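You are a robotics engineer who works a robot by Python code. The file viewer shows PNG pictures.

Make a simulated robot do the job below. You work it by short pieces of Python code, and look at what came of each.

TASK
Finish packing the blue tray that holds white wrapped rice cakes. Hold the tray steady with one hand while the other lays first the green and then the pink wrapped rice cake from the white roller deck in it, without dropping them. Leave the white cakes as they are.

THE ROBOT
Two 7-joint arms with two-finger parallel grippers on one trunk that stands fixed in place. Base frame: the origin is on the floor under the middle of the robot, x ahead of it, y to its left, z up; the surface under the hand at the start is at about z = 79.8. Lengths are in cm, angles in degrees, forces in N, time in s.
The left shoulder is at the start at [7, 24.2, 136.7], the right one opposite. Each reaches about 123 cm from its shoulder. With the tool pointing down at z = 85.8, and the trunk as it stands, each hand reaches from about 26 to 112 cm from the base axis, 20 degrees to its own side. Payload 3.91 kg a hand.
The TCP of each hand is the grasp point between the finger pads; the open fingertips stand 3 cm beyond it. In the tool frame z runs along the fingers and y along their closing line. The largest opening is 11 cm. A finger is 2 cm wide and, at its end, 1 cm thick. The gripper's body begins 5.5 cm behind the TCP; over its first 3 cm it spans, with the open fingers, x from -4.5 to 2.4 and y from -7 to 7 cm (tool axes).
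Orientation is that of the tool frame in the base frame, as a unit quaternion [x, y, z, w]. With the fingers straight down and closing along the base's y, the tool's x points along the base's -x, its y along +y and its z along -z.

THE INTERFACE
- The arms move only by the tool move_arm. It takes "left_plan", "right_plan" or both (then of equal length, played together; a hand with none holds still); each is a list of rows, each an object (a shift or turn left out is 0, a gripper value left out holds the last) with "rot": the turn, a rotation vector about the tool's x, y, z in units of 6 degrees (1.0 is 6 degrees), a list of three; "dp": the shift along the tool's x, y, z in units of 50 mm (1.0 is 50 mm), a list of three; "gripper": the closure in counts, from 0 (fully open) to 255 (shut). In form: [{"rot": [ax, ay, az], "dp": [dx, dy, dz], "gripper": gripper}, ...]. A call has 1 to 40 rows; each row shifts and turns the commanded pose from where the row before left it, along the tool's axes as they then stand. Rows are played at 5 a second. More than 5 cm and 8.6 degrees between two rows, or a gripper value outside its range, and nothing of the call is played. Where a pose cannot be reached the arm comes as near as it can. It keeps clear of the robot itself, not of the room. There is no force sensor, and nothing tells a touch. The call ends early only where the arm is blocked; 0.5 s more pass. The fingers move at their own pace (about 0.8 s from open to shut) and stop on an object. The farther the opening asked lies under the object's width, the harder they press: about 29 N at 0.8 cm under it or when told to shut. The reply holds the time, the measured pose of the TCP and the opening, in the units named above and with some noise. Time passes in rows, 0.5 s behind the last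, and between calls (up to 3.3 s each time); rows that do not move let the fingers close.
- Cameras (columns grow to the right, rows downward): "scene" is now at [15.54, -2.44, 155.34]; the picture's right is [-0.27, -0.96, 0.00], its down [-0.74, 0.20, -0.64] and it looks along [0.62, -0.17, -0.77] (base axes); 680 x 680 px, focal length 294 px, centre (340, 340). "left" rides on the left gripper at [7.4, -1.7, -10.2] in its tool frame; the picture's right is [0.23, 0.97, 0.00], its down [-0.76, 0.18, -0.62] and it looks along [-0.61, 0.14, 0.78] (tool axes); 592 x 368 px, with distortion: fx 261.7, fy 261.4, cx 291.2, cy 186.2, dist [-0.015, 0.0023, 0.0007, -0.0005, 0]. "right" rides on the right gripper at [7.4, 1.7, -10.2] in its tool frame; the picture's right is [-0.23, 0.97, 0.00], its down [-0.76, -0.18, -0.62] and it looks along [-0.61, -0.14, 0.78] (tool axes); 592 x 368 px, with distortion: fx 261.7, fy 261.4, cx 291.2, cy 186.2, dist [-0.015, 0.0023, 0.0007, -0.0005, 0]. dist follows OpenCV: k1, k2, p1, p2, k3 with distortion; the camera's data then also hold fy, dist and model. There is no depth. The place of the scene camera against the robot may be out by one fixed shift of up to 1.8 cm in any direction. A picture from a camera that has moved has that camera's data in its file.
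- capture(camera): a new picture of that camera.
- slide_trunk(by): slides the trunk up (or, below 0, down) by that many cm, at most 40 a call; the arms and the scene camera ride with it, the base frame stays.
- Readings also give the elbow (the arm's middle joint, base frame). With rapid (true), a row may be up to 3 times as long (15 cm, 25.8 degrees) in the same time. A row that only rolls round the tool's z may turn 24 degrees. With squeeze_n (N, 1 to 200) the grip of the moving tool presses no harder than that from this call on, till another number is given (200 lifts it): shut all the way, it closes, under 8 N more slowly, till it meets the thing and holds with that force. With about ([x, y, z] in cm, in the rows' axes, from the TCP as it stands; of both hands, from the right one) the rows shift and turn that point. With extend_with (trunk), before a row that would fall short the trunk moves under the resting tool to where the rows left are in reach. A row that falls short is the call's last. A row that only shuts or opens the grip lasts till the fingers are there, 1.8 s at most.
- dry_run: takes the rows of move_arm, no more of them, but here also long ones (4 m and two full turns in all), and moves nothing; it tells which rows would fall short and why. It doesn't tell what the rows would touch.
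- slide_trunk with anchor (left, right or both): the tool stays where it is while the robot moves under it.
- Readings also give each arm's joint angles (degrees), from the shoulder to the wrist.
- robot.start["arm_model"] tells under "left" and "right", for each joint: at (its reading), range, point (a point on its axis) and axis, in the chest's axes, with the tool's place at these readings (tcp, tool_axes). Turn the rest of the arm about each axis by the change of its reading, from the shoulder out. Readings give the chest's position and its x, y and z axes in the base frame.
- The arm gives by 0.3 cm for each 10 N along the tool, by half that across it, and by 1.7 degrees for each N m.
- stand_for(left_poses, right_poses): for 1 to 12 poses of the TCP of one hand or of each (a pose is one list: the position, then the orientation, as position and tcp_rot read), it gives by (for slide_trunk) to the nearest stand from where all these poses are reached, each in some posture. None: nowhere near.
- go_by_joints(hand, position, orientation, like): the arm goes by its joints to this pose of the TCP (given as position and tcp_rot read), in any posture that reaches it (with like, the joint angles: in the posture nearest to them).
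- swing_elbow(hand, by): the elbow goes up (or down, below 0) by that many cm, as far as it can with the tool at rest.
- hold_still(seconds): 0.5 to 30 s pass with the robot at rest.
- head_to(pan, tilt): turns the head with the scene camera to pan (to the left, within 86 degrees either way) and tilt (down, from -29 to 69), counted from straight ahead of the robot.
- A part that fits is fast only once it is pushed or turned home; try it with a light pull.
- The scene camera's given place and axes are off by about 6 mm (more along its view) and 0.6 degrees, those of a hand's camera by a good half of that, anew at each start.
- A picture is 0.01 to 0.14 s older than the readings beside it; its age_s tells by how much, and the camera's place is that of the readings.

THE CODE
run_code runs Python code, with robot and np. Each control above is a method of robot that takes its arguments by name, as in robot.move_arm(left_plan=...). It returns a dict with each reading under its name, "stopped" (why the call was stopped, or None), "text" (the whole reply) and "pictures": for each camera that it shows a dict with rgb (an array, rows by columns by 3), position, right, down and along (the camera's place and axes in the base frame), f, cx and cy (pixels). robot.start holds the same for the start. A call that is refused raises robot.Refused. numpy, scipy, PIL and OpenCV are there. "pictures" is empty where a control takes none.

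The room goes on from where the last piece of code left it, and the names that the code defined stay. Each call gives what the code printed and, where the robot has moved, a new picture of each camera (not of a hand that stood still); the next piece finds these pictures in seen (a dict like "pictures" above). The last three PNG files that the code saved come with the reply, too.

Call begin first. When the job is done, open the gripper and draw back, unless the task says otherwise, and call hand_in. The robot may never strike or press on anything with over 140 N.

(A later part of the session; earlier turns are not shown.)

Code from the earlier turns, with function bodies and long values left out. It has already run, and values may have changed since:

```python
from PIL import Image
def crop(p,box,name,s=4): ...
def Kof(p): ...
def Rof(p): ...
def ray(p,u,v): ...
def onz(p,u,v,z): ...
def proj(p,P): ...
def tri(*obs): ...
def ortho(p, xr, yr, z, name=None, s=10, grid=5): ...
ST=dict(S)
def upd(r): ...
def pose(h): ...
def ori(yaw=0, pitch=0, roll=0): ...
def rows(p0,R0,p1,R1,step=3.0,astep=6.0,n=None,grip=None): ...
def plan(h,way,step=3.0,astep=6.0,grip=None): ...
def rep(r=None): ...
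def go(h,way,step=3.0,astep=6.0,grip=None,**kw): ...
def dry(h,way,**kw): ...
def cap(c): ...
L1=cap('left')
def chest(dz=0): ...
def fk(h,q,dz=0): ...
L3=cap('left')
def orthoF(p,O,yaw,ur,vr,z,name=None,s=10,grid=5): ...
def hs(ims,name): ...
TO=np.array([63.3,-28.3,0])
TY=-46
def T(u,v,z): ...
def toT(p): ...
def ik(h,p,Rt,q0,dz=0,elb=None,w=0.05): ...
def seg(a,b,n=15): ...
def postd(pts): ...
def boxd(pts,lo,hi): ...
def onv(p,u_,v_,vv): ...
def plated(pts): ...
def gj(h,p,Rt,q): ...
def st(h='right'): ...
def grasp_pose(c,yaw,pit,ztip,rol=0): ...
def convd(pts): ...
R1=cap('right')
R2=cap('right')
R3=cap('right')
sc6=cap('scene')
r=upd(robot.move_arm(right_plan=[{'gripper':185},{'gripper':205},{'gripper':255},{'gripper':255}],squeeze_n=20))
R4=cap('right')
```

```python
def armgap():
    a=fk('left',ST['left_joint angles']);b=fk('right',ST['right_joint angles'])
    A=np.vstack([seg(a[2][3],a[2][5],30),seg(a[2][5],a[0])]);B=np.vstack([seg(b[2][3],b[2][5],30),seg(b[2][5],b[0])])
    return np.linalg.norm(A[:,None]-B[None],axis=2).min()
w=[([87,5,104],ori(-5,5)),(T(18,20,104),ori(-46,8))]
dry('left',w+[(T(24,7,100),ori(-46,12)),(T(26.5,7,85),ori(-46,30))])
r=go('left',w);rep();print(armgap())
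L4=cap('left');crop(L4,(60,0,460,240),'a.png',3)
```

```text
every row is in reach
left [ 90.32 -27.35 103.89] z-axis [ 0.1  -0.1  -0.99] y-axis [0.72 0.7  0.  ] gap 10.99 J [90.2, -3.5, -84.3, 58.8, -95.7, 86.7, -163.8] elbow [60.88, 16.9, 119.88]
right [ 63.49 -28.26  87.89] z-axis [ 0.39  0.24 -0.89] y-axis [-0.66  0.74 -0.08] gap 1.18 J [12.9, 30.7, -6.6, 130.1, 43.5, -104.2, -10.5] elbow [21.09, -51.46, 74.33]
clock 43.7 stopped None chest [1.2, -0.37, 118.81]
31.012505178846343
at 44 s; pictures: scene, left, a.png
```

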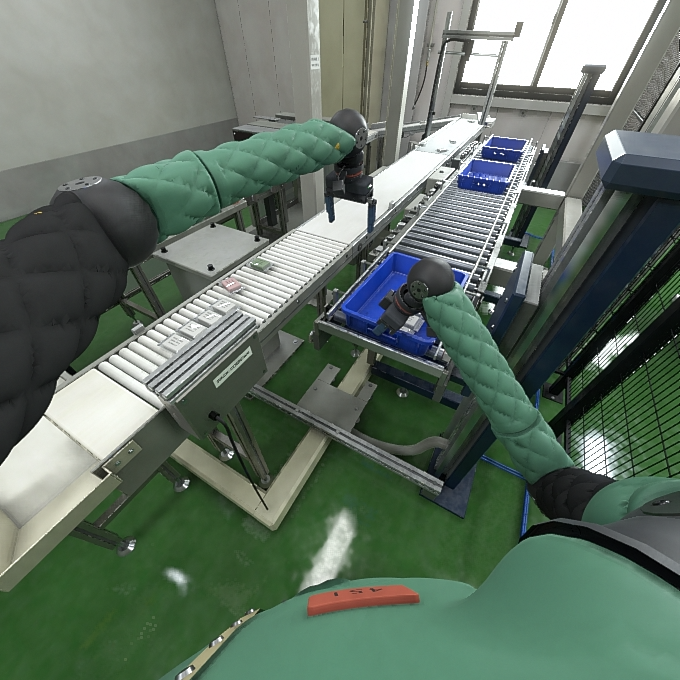

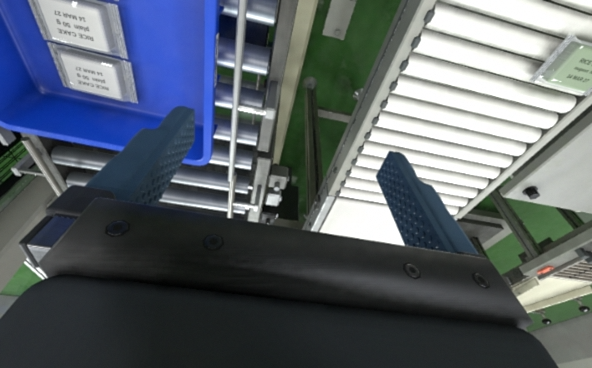

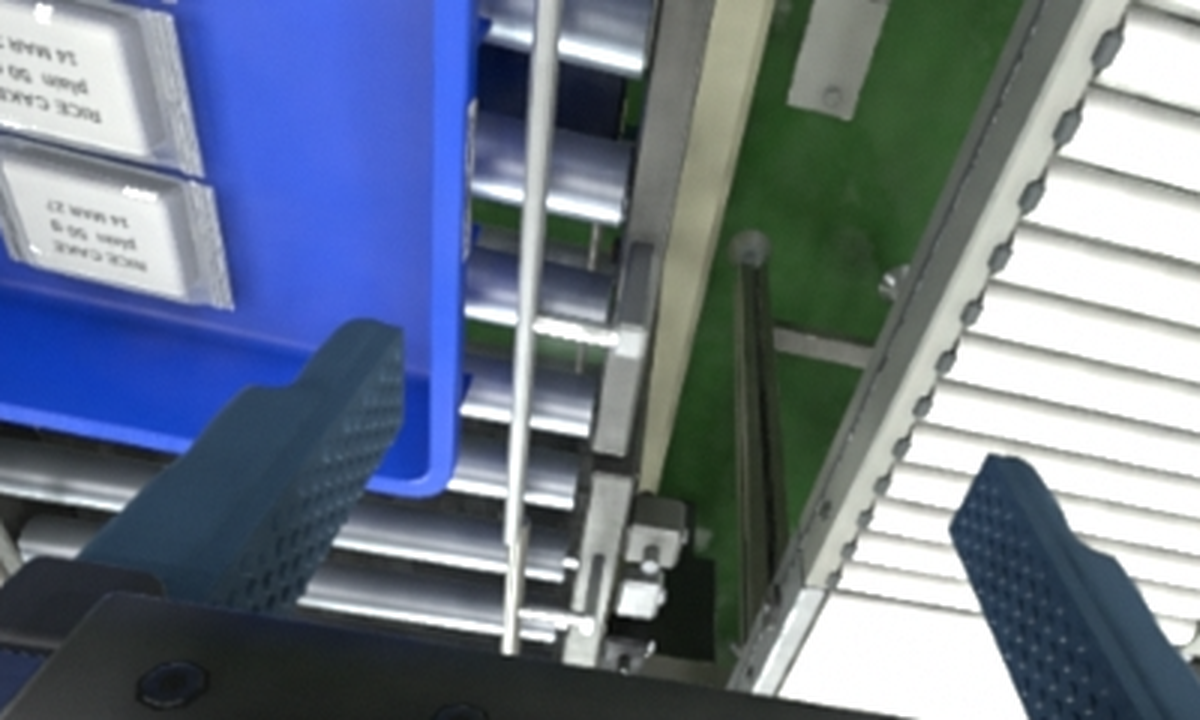

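```python
r=go('left',[(T(20,2,103),ori(-46,8))]);rep();print(armgap())
L5=cap('left');crop(L5,(100,0,500,240),'a.png',3)
hs([orthoF(p,TO,TY,(14,38),(-10,18),82.8,s=22,grid=2) for p in (L4,L5)],'b.png')
hs([orthoF(p,TO,TY,(14,38),(-10,18),87.5,s=22,grid=2) for p in (L4,L5)],'c.png')
```

```text
left [ 78.56 -41.31 103.12] z-axis [ 0.09 -0.09 -0.99] y-axis [0.72 0.7  0.  ] gap 10.99 J [90.4, -13.6, -85.6, 60.9, -96.0, 86.9, -151.4] elbow [58.97, 7.89, 119.44]
right [ 63.46 -28.31  87.86] z-axis [ 0.39  0.24 -0.89] y-axis [-0.66  0.74 -0.09] gap 1.17 J [13.0, 30.6, -6.7, 130.2, 43.2, -104.3, -10.5] elbow [21.22, -51.3, 74.09]
clock 45.6 stopped None chest [1.03, -0.47, 118.8]
22.59987779290946
at 46 s; pictures: scene, left, a.png, b.png, c.png
```

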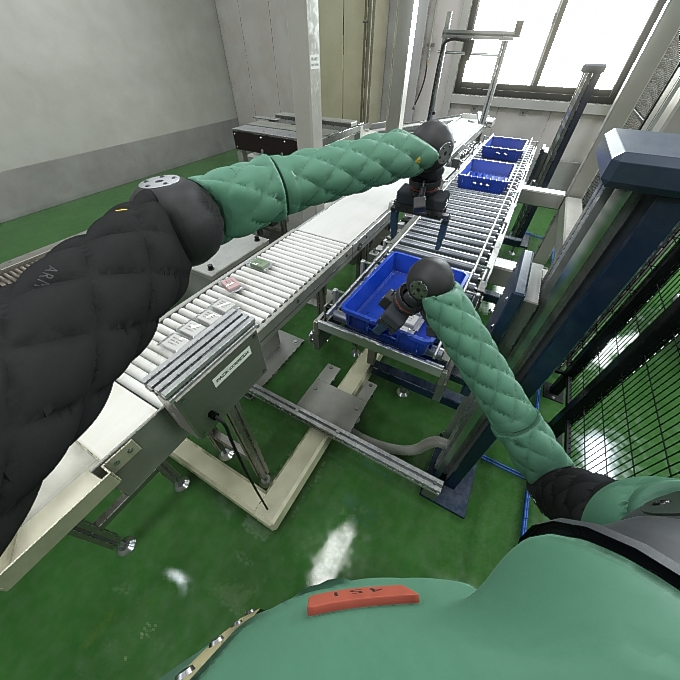

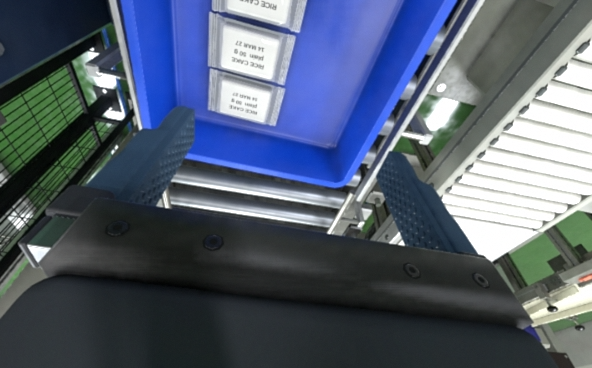

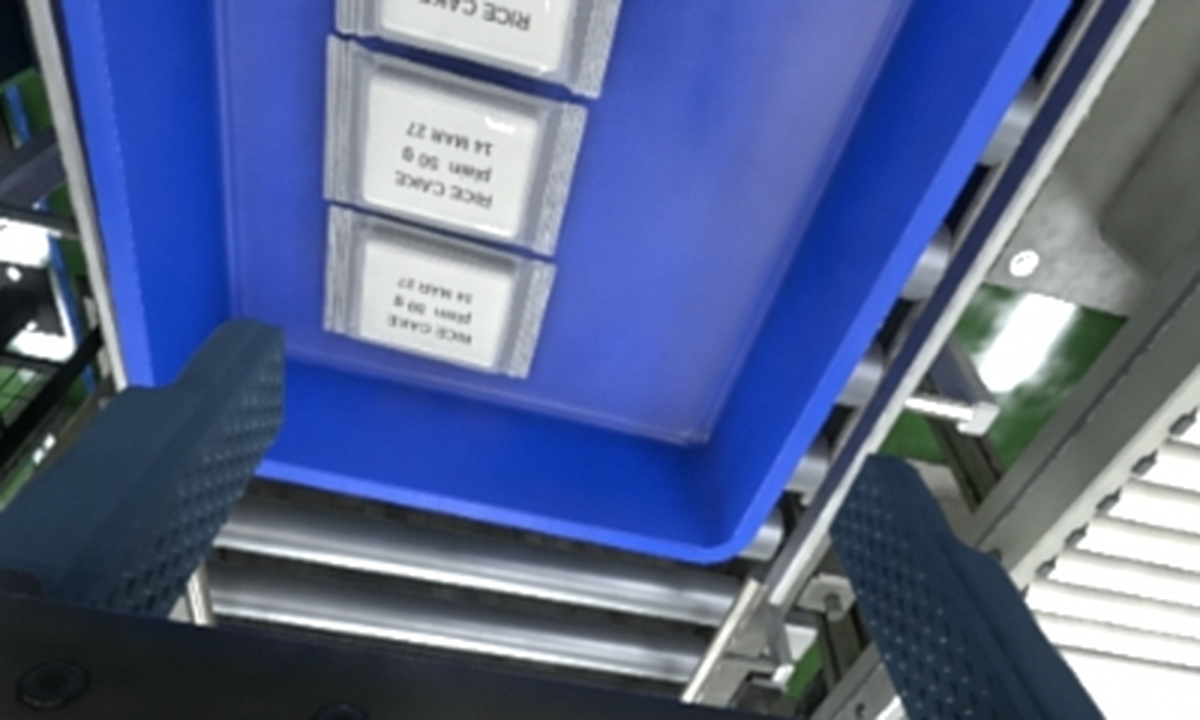

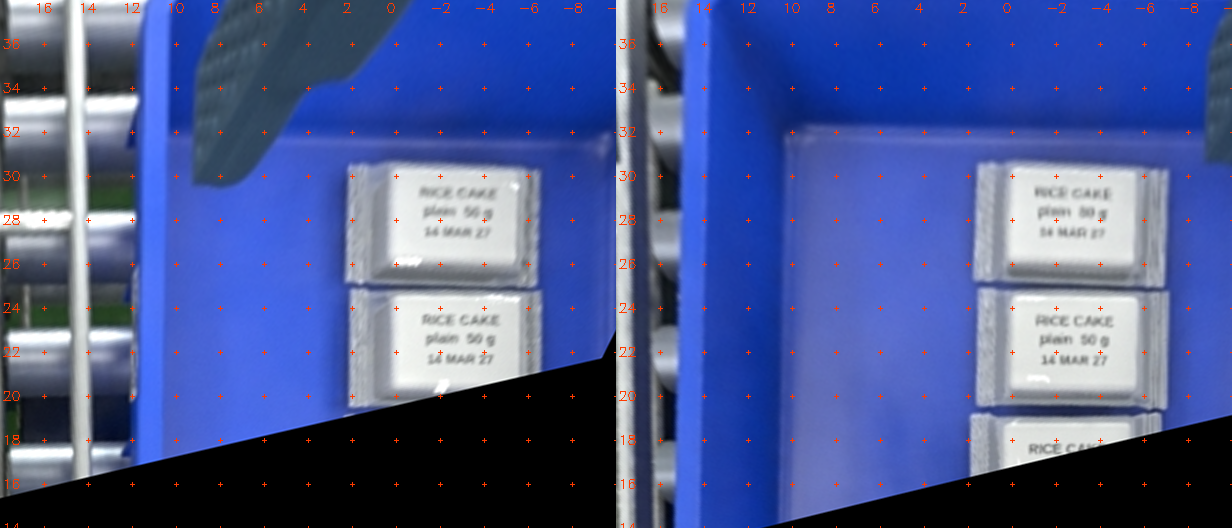

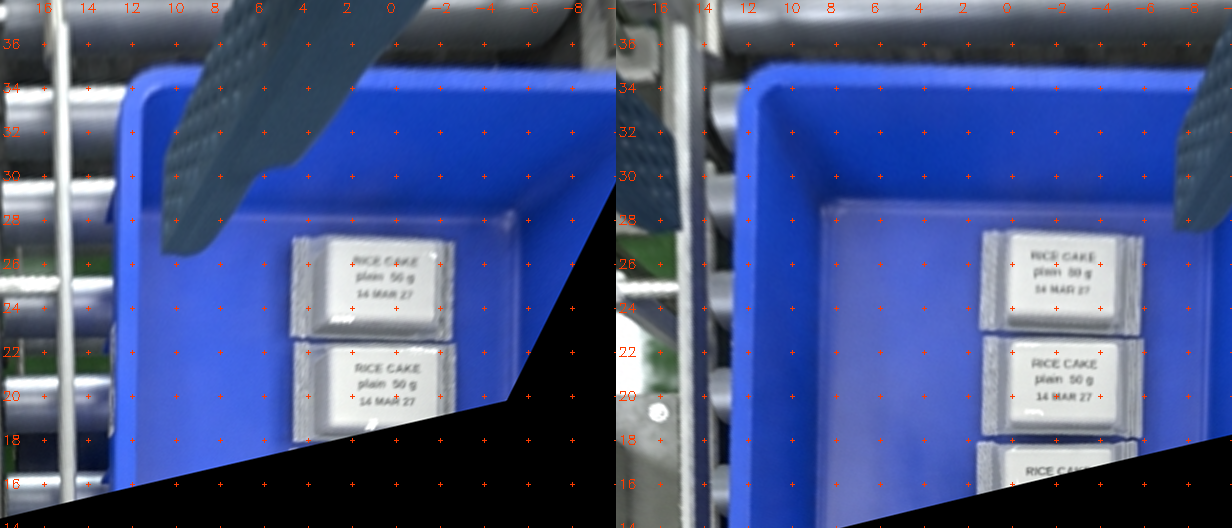

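```python
pG,RG=grasp_pose([111.0,-1.4],45,30,80.6)
w=[([90,-22,103],ori(-25,10)),([99,-8,100],ori(20,22)),(pG+[-1.5,-1.5,7],RG)]
dry('left',w+[(pG,RG)])
r=go('left',w,grip=70);rep()
L6=cap('left');crop(L6,(120,0,460,240),'a.png',3)
ortho(L6,(102,120),(-10,8),81.5,'b.png',s=45,grid=2);
```

```text
every row is in reach
left [108.47  -4.    89.89] z-axis [ 0.36  0.35 -0.87] y-axis [-0.7   0.71 -0.  ] gap 7.99 J [85.1, -1.4, -95.6, 39.2, -119.2, 80.8, -89.8] elbow [60.92, 19.19, 113.7]
right [ 63.49 -28.26  87.86] z-axis [ 0.39  0.25 -0.89] y-axis [-0.67  0.74 -0.08] gap 1.13 J [12.9, 30.7, -6.3, 130.2, 43.9, -104.1, -10.9] elbow [21.08, -51.76, 74.3]
clock 50.5 stopped None chest [1.15, -0.26, 118.65]
at 51 s; pictures: scene, left, a.png, b.png
```

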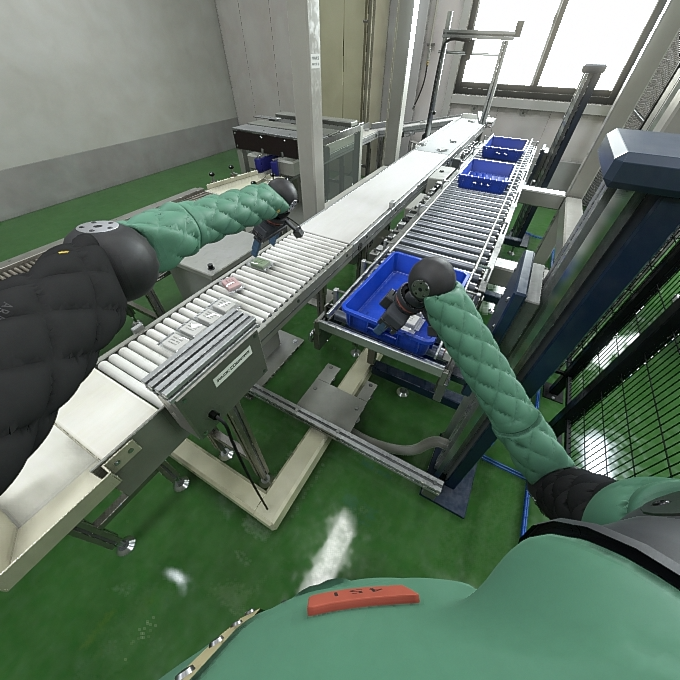

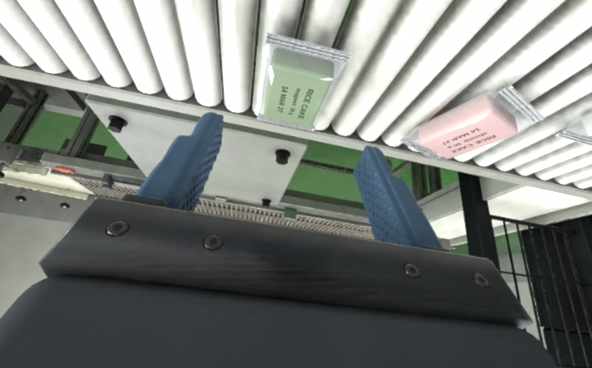

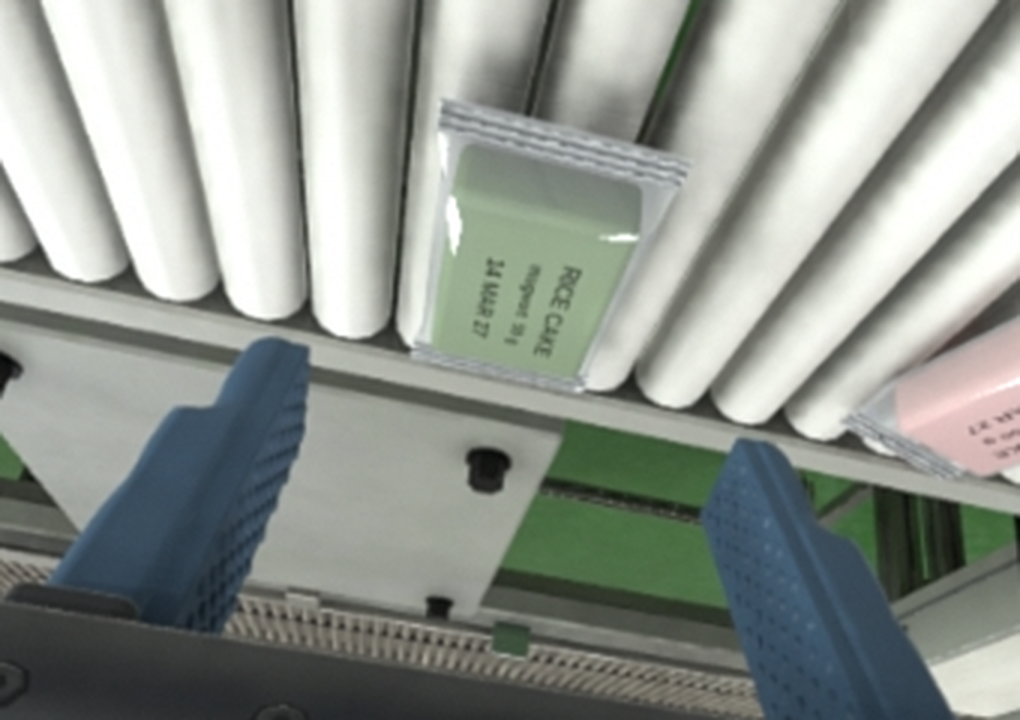

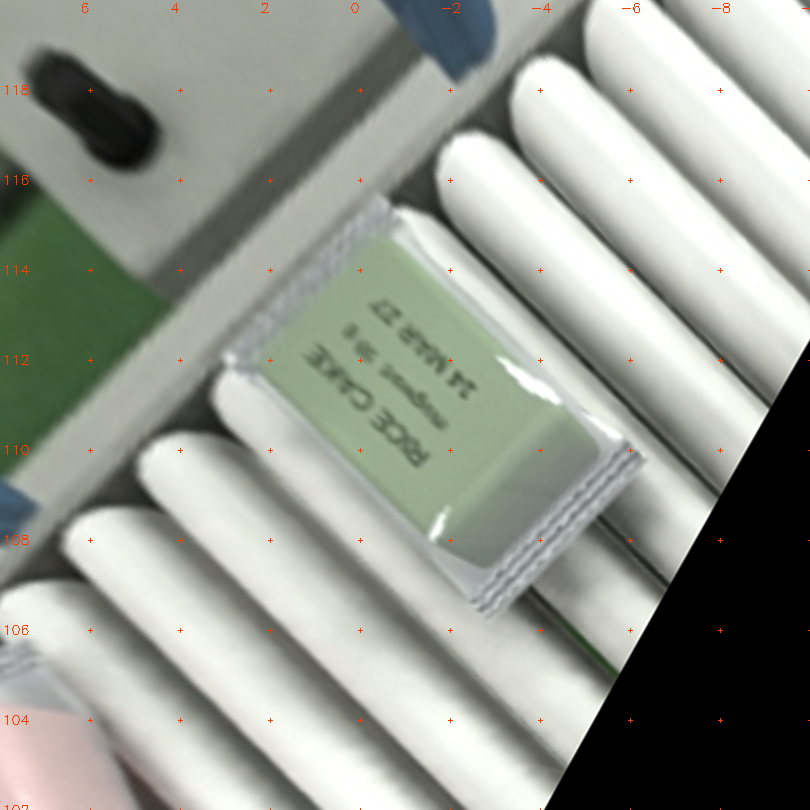

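```python
def intool(pic,h,u_,v_,z=3):
    p,Rt=pose(h);o,r_=ray(pic,u_,v_);o=Rt.inv().apply(o-p);r_=Rt.inv().apply(r_);return o+r_*(z-o[2])/r_[2]
print(intool(L6,'left',222.3,115.7),intool(L6,'left',366,146.7),intool(L6,'left',120+702/3,515/3))
pG,RG=grasp_pose([111.1,-1.45],45.5,30,80.9)
r=go('left',[(pG+[0,0,2.5],RG)],step=1.5,grip=85);rep()
L7=cap('left');crop(L7,(150,0,450,240),'a.png',4)
```

```text
[ 1.07 -4.01  3.  ] [1.07 4.13 3.  ] [-0.74  4.12  3.  ]
left [110.11  -2.51  86.08] z-axis [ 0.34  0.35 -0.87] y-axis [-0.72  0.7   0.  ] gap 7.27 J [82.7, -4.4, -96.2, 30.5, -119.2, 77.3, -93.0] elbow [60.43, 16.24, 111.58]
right [ 63.49 -28.26  87.86] z-axis [ 0.39  0.25 -0.89] y-axis [-0.67  0.74 -0.08] gap 1.13 J [12.9, 30.7, -6.3, 130.2, 43.8, -104.1, -10.8] elbow [21.08, -51.76, 74.3]
clock 52.2 stopped None chest [1.16, -0.31, 118.66]
at 52 s; pictures: scene, left, a.png
```

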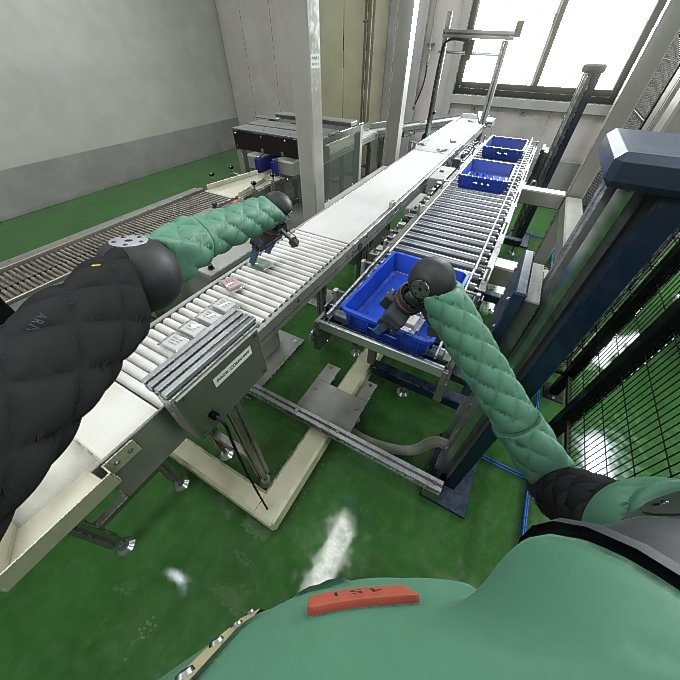

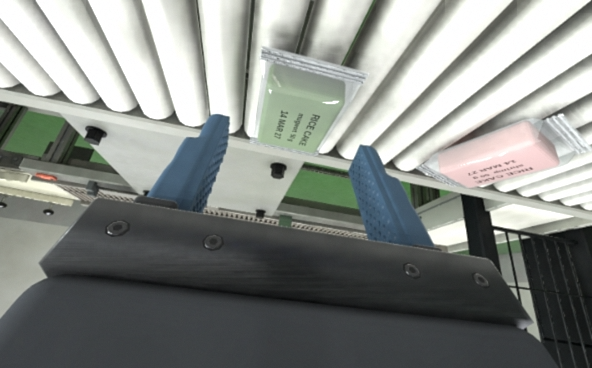

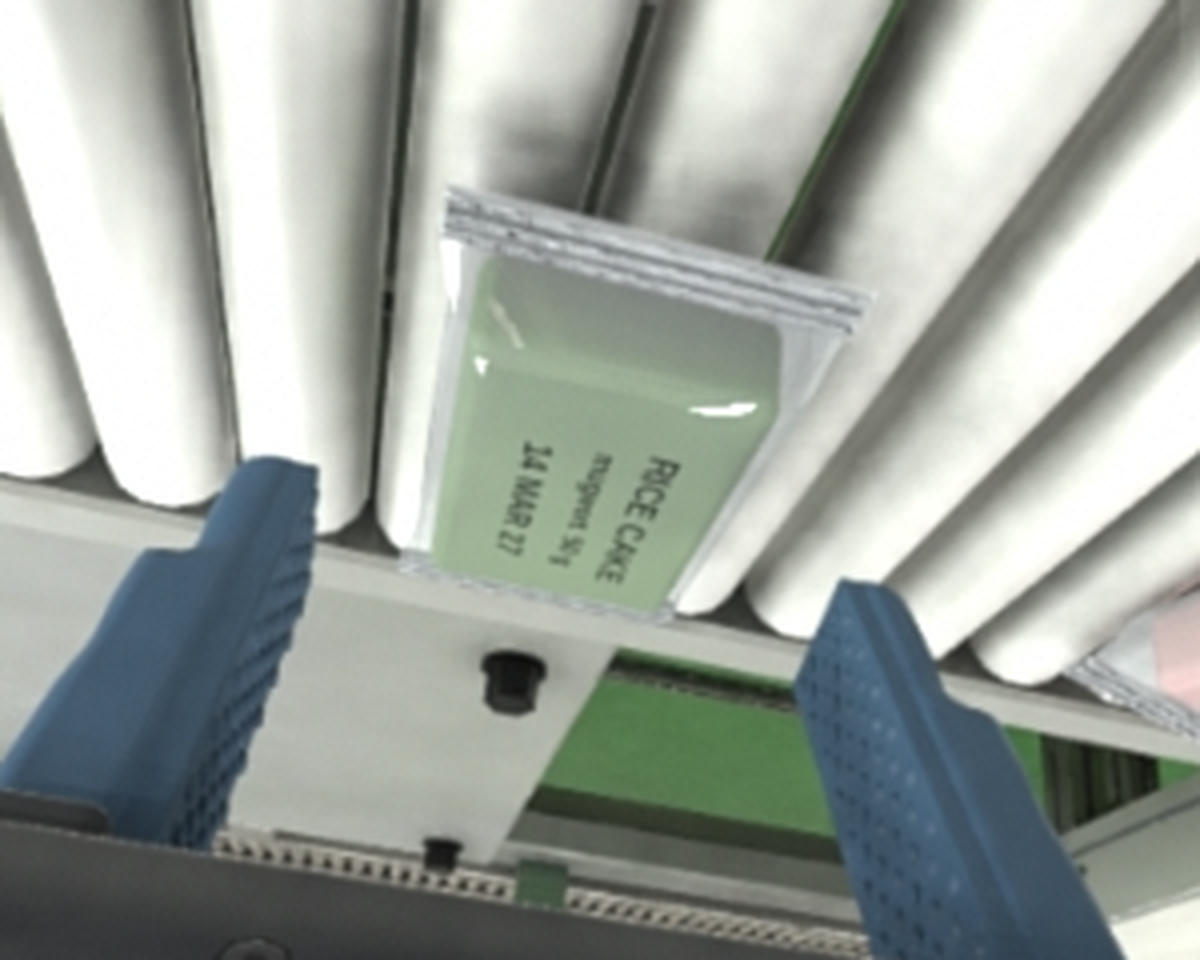

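```python
print(tri((L7,150+580/4,505/4),(L6,120+523/3,303/3),(L1,170+245/5,827/5)))
print(tri((L7,150+580/4,505/4),(L6,120+523/3,303/3)))
r=go('left',[(pG,RG)],step=0.8);rep()
L8=cap('left');crop(L8,(150,30,450,240),'a.png',4)
```

```text
(array([111.3 ,  -0.99,  81.58]), [0.09, 0.11, 0.2])
(array([111.35,  -1.03,  81.68]), [0.01, 0.01])
left [109.96  -2.49  83.66] z-axis [ 0.35  0.36 -0.86] y-axis [-0.71  0.7   0.  ] gap 7.27 J [81.3, -5.3, -97.0, 28.7, -119.9, 75.4, -93.1] elbow [59.89, 15.7, 110.07]
right [ 63.49 -28.26  87.86] z-axis [ 0.39  0.25 -0.89] y-axis [-0.67  0.74 -0.08] gap 1.13 J [12.9, 30.7, -6.3, 130.2, 43.8, -104.1, -10.8] elbow [21.08, -51.76, 74.3]
clock 53.5 stopped None chest [1.12, -0.4, 118.67]
at 53 s; pictures: scene, left, a.png
```

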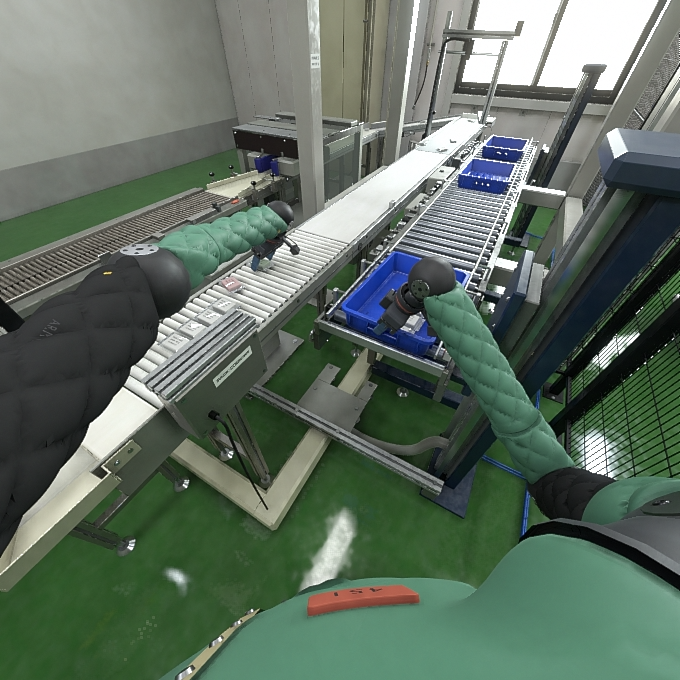

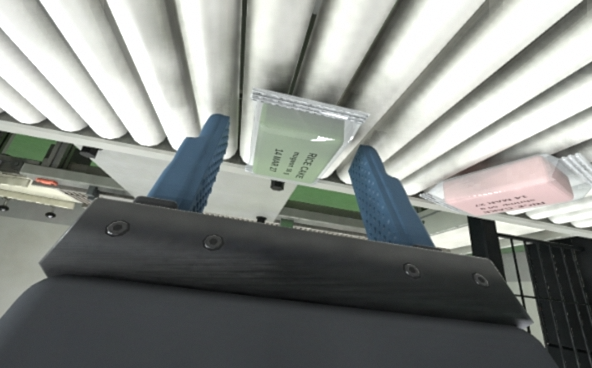

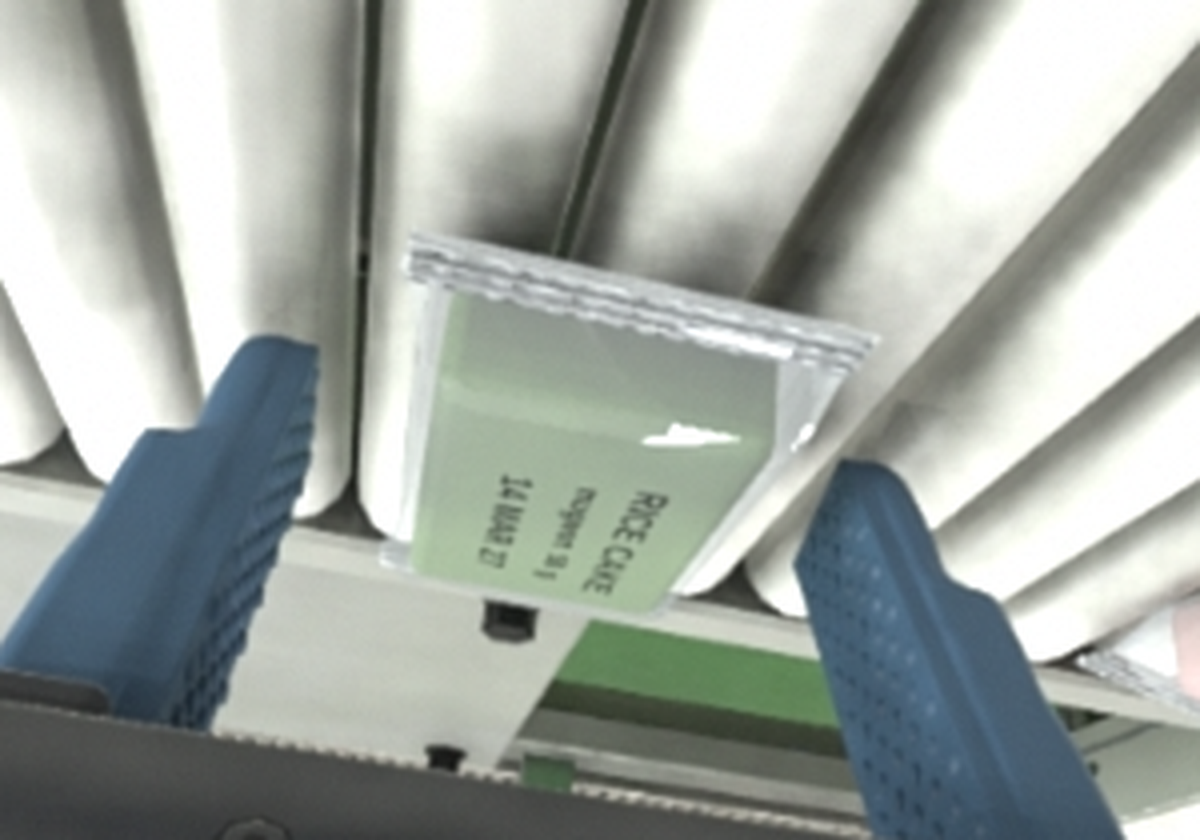

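```python
X=tri((L8,150+563/4,30+537/4),(L7,150+580/4,505/4),(L6,120+523/3,303/3));print(X)
pG,RG=grasp_pose([111.4,-0.95],45.5,30,80.55)
r=go('left',[(pG,RG)],step=0.4);rep()
p,Rt=pose('left');print('tip',p+3*Rt.apply([0,0,1]))
L9=cap('left');crop(L9,(150,30,450,240),'a.png',4)
```

```text
(array([111.09,  -1.36,  82.01]), [0.03, 0.03, 0.03])
left [110.41  -2.21  83.06] z-axis [ 0.35  0.35 -0.87] y-axis [-0.71  0.7  -0.  ] gap 7.28 J [80.9, -5.7, -96.8, 27.1, -119.5, 74.6, -94.2] elbow [59.73, 15.31, 109.95]
right [ 63.49 -28.26  87.86] z-axis [ 0.39  0.25 -0.89] y-axis [-0.67  0.74 -0.08] gap 1.13 J [12.9, 30.7, -6.3, 130.2, 43.8, -104.1, -10.8] elbow [21.08, -51.76, 74.3]
clock 54.1 stopped None chest [1.11, -0.38, 118.67]
tip [111.46  -1.15  80.46]
at 54 s; pictures: scene, left, a.png
```

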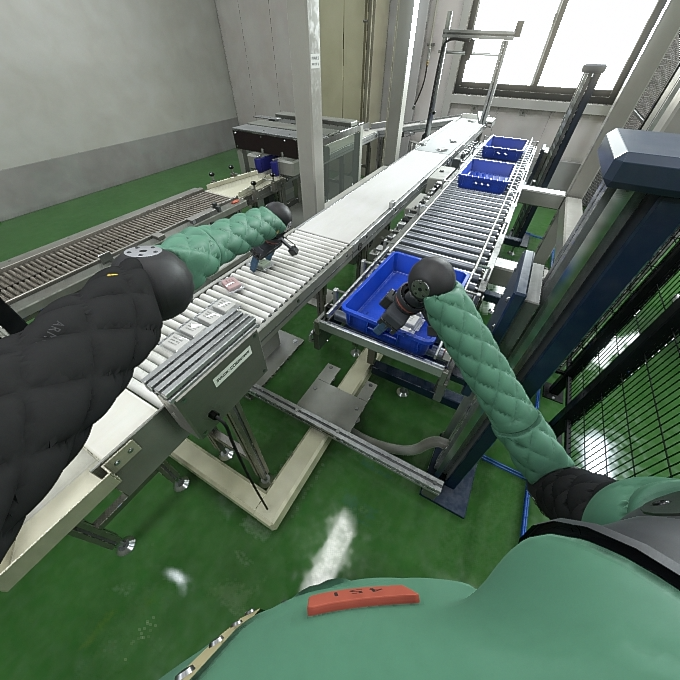

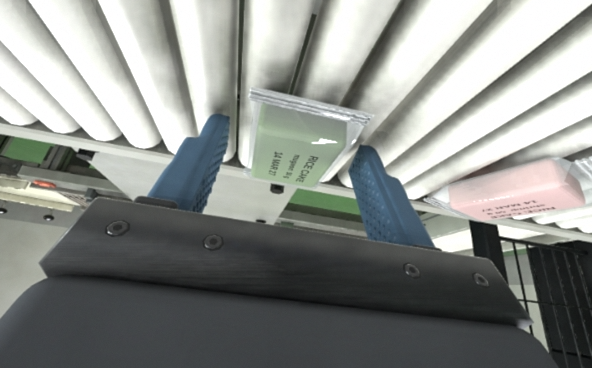

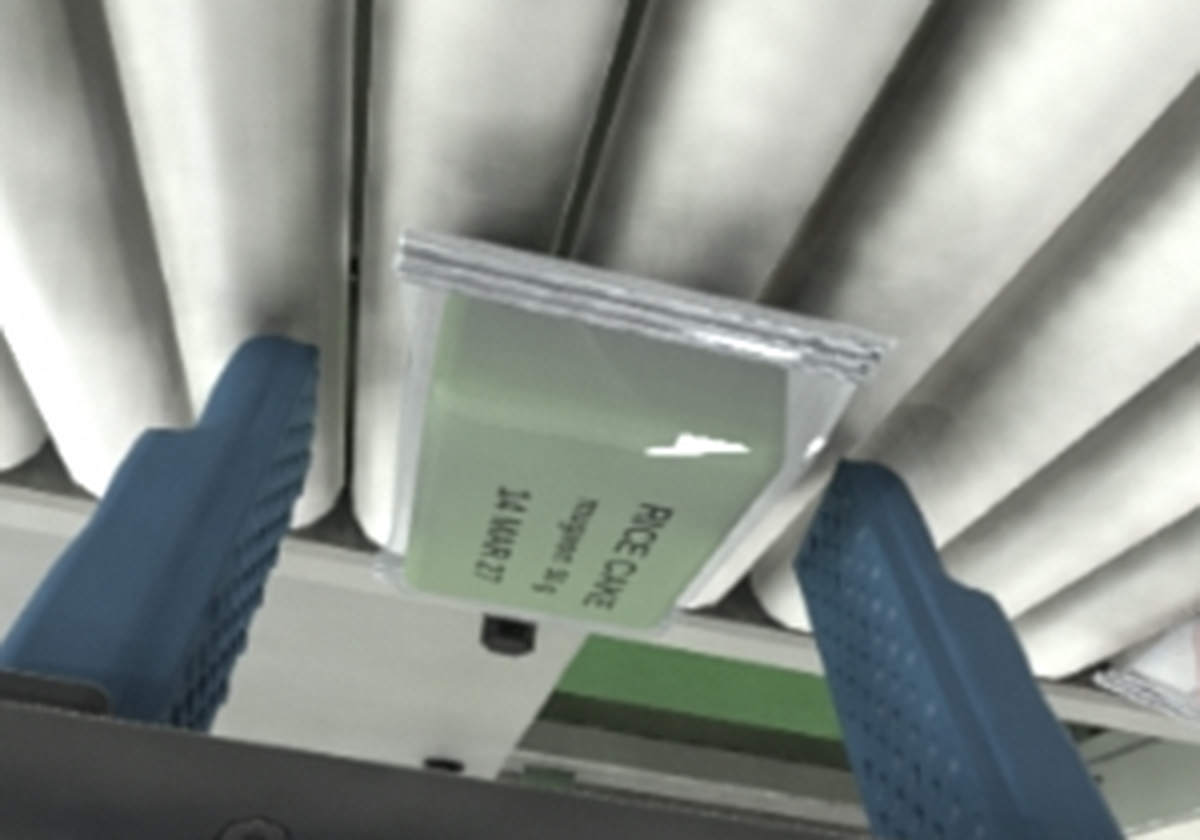

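```python
r=upd(robot.move_arm(left_plan=[{'gripper':110},{'gripper':125},{'gripper':135},{'gripper':255},{'gripper':255}],squeeze_n=10));rep()
pg0,Rg0=pose('left');La=cap('left')
r=go('left',[(pg0+[-0.3,-0.3,3],RG)],step=0.8);rep()
Lb=cap('left');hs([np.array(Image.fromarray(p['rgb']).crop((170,40,420,230)).resize((750,570),Image.LANCZOS)) for p in (La,Lb)],'a.png')
```

```text
left [110.36  -2.21  83.08] z-axis [ 0.35  0.35 -0.87] y-axis [-0.71  0.7  -0.01] gap 5.32 J [80.9, -5.5, -96.8, 27.4, -119.5, 74.5, -93.7] elbow [59.61, 15.36, 110.12]
right [ 63.46 -28.27  87.86] z-axis [ 0.39  0.25 -0.89] y-axis [-0.67  0.74 -0.08] gap 1.13 J [12.9, 30.7, -6.4, 130.1, 43.9, -104.1, -10.8] elbow [21.08, -51.76, 74.3]
clock 56.6 stopped None chest [1.21, -0.42, 118.63]
left [110.05  -2.46  85.85] z-axis [ 0.35  0.36 -0.87] y-axis [-0.71  0.7   0.  ] gap 5.32 J [82.7, -4.0, -96.7, 31.3, -119.1, 77.0, -92.6] elbow [60.3, 17.05, 111.22]
right [ 63.47 -28.27  87.86] z-axis [ 0.39  0.25 -0.89] y-axis [-0.67  0.74 -0.08] gap 1.13 J [12.9, 30.7, -6.3, 130.2, 43.9, -104.1, -10.8] elbow [21.08, -51.76, 74.3]
clock 58.0 stopped None chest [1.22, -0.38, 118.69]
at 58 s; pictures: scene, left, a.png
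```

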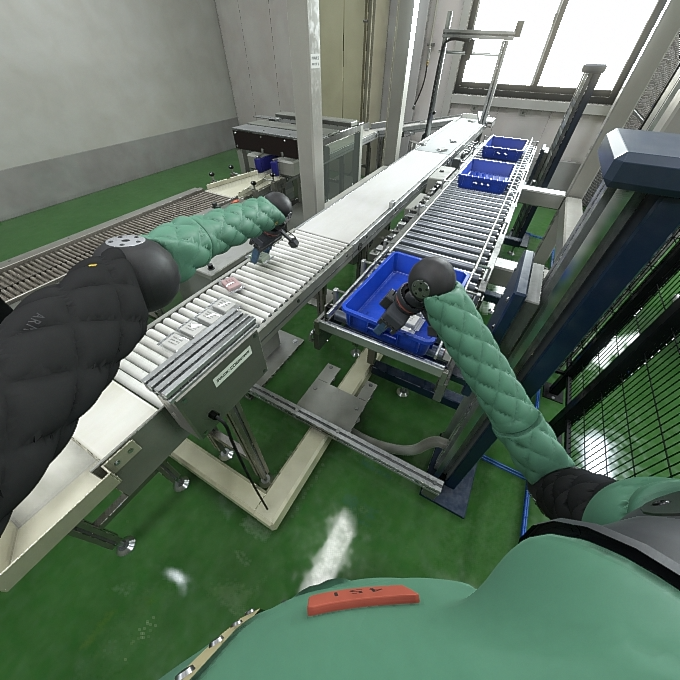

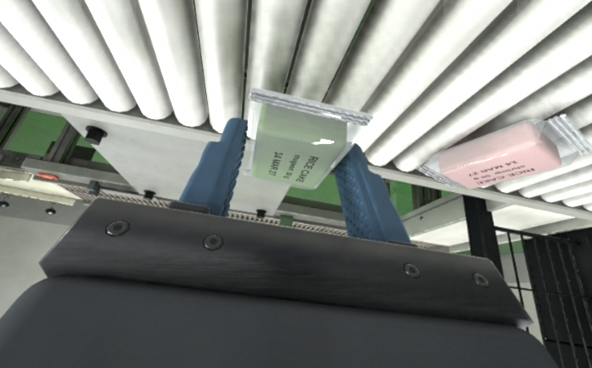

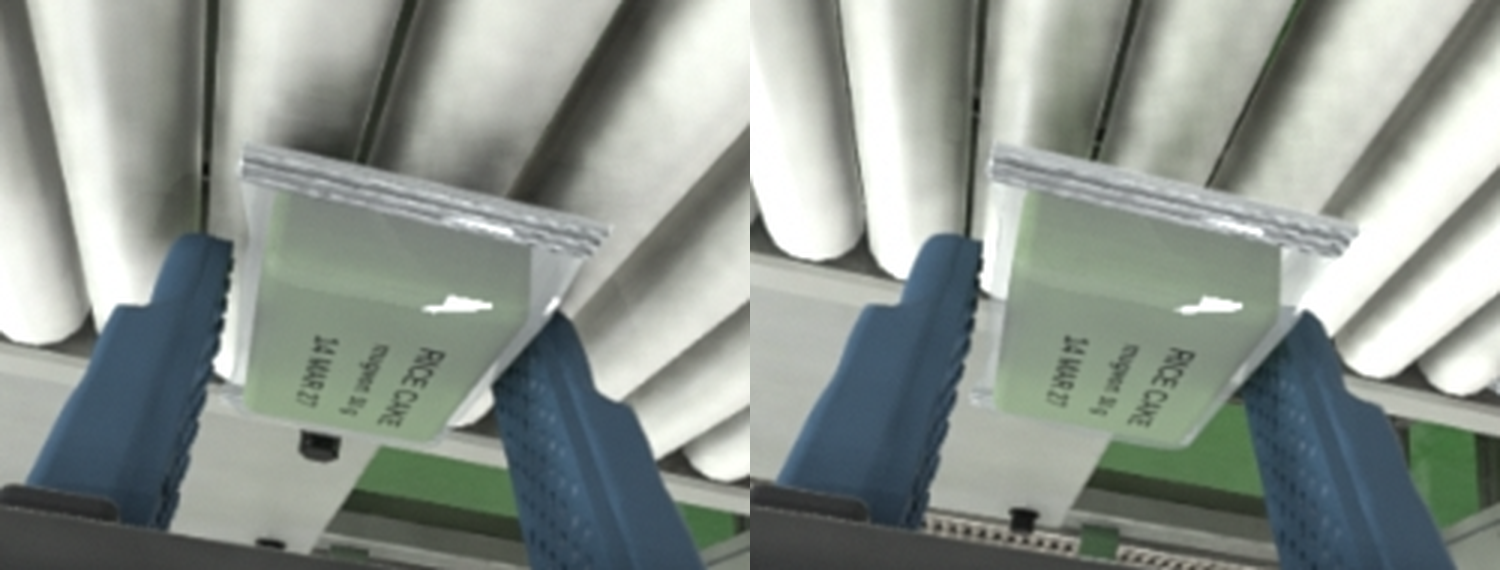

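```python
hs([orthoF(p,TO,TY,(12,38),(-4,18),81.1,s=22,grid=2) for p in (L4,L5)],'b.png')
def place_pose(u,v,ztip,yaw,pit):
    c=T(u,v,0);return grasp_pose(c,yaw,pit,ztip)
pP,RP=place_pose(26.8,6.1,81.5,-46.7,30)
w=[([106,-5,95],RG),([99,-15,98],ori(10,30)),([91,-29,98],ori(-25,30)),(pP+[0,0,13],RP)]
dry('left',w+[(pP,RP)])
r=go('left',w,step=2,astep=5);rep();print(armgap())
Lc=cap('left');crop(Lc,(120,0,460,240),'a.png',3)
```

```text
every row is in reach
left [ 85.24 -42.04  97.2 ] z-axis [ 0.34 -0.37 -0.87] y-axis [ 0.73  0.68 -0.  ] gap 5.32 J [86.0, -9.1, -89.4, 64.1, -108.8, 62.2, -150.2] elbow [59.72, 12.27, 115.24]
right [ 63.47 -28.28  87.86] z-axis [ 0.39  0.25 -0.89] y-axis [-0.67  0.74 -0.08] gap 1.13 J [12.8, 30.6, -6.5, 130.1, 43.6, -103.9, -10.9] elbow [20.94, -51.46, 74.23]
clock 64.6 stopped None chest [1.09, -0.54, 118.93]
22.186744910371797
at 65 s; pictures: scene, left, b.png, a.png
```

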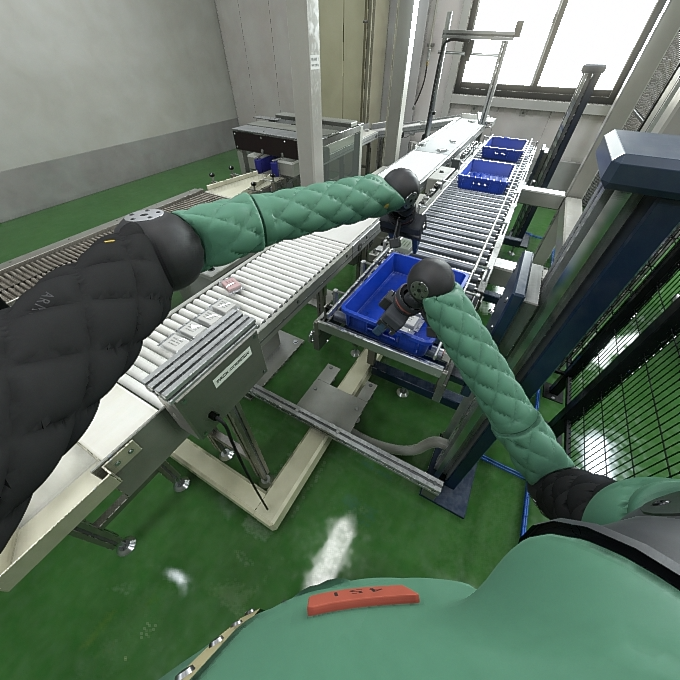

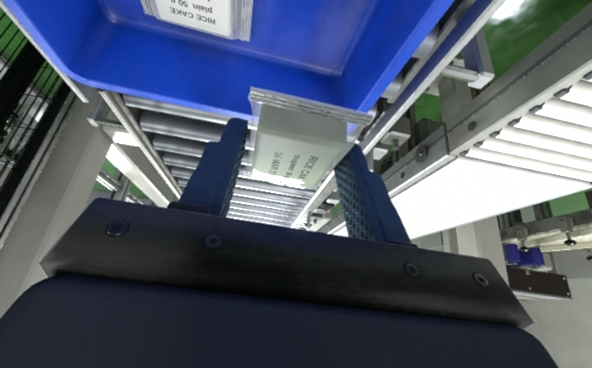

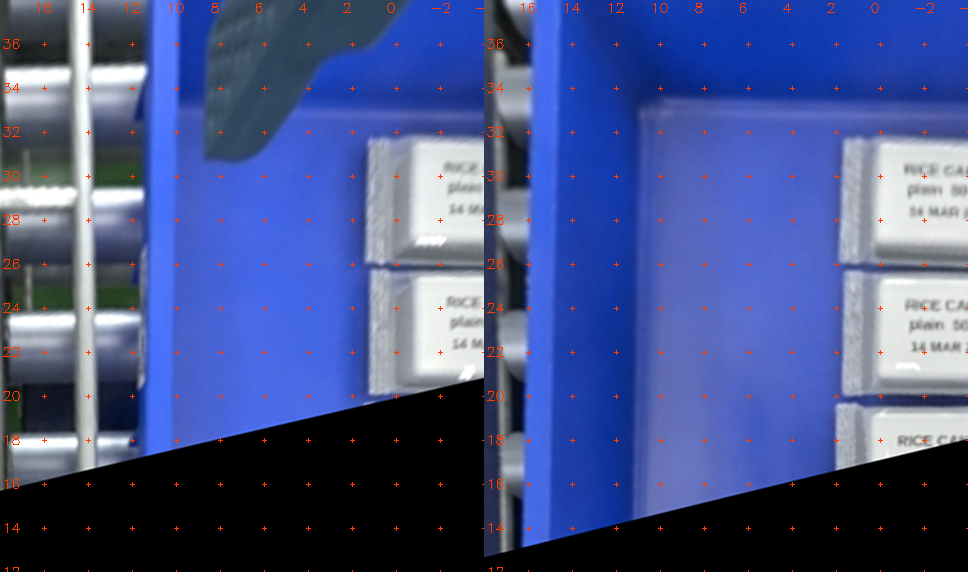

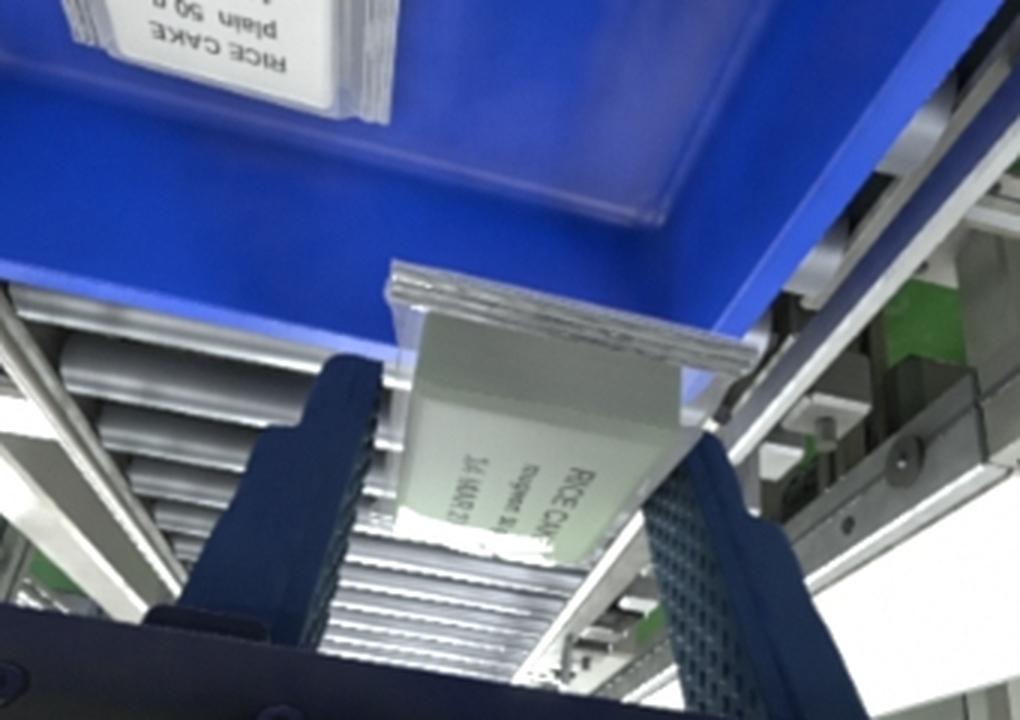

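```python
def intoolx(pic,h,u_,v_,x=1):
    p,Rt=pose(h);o,r_=ray(pic,u_,v_);o=Rt.inv().apply(o-p);r_=Rt.inv().apply(r_);return o+r_*(x-o[0])/r_[0]
for px in [(328,362),(265,430),(228,510),(178,605),(145,620),(775,525),(805,595),(862,715)]: print(px,intoolx(Lc,'left',120+px[0]/3,px[1]/3))
pP,RP=place_pose(26.8,6.1,81.5,-46.7,30)
r=go('left',[(pP+[0,0,7],RP)],step=1.5);rep();print(armgap(),toT(pose('left')[0]))
Ld=cap('left');crop(Ld,(120,0,460,240),'a.png',3)
hs([orthoF(Ld,TO,TY,(20,38),(-4,18),z,s=28,grid=2) for z in (81.1,87.5)],'b.png')
```

```text
(328, 362) [ 1.   -3.69  2.85]
(265, 430) [ 1.   -4.13  0.27]
(228, 510) [ 1.   -4.09 -1.78]
(178, 605) [ 1.   -4.11 -3.59]
(145, 620) [ 1.   -4.36 -3.89]
(775, 525) [1.   4.06 0.48]
(805, 595) [ 1.    4.06 -1.27]
(862, 715) [ 1.    4.13 -3.53]
left [ 85.21 -42.31  90.9 ] z-axis [ 0.34 -0.36 -0.87] y-axis [0.73 0.69 0.  ] gap 5.32 J [82.9, -9.9, -92.1, 62.3, -111.0, 59.2, -149.5] elbow [58.9, 11.69, 112.38]
right [ 63.47 -28.28  87.86] z-axis [ 0.39  0.25 -0.89] y-axis [-0.67  0.74 -0.08] gap 1.13 J [12.8, 30.6, -6.5, 130.1, 43.6, -103.9, -10.9] elbow [20.94, -51.46, 74.23]
clock 65.9 stopped None chest [1.11, -0.53, 118.92]
19.48423677387307 [25.3   6.03 90.9 ]
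at 66 s; pictures: scene, left, a.png, b.png
```

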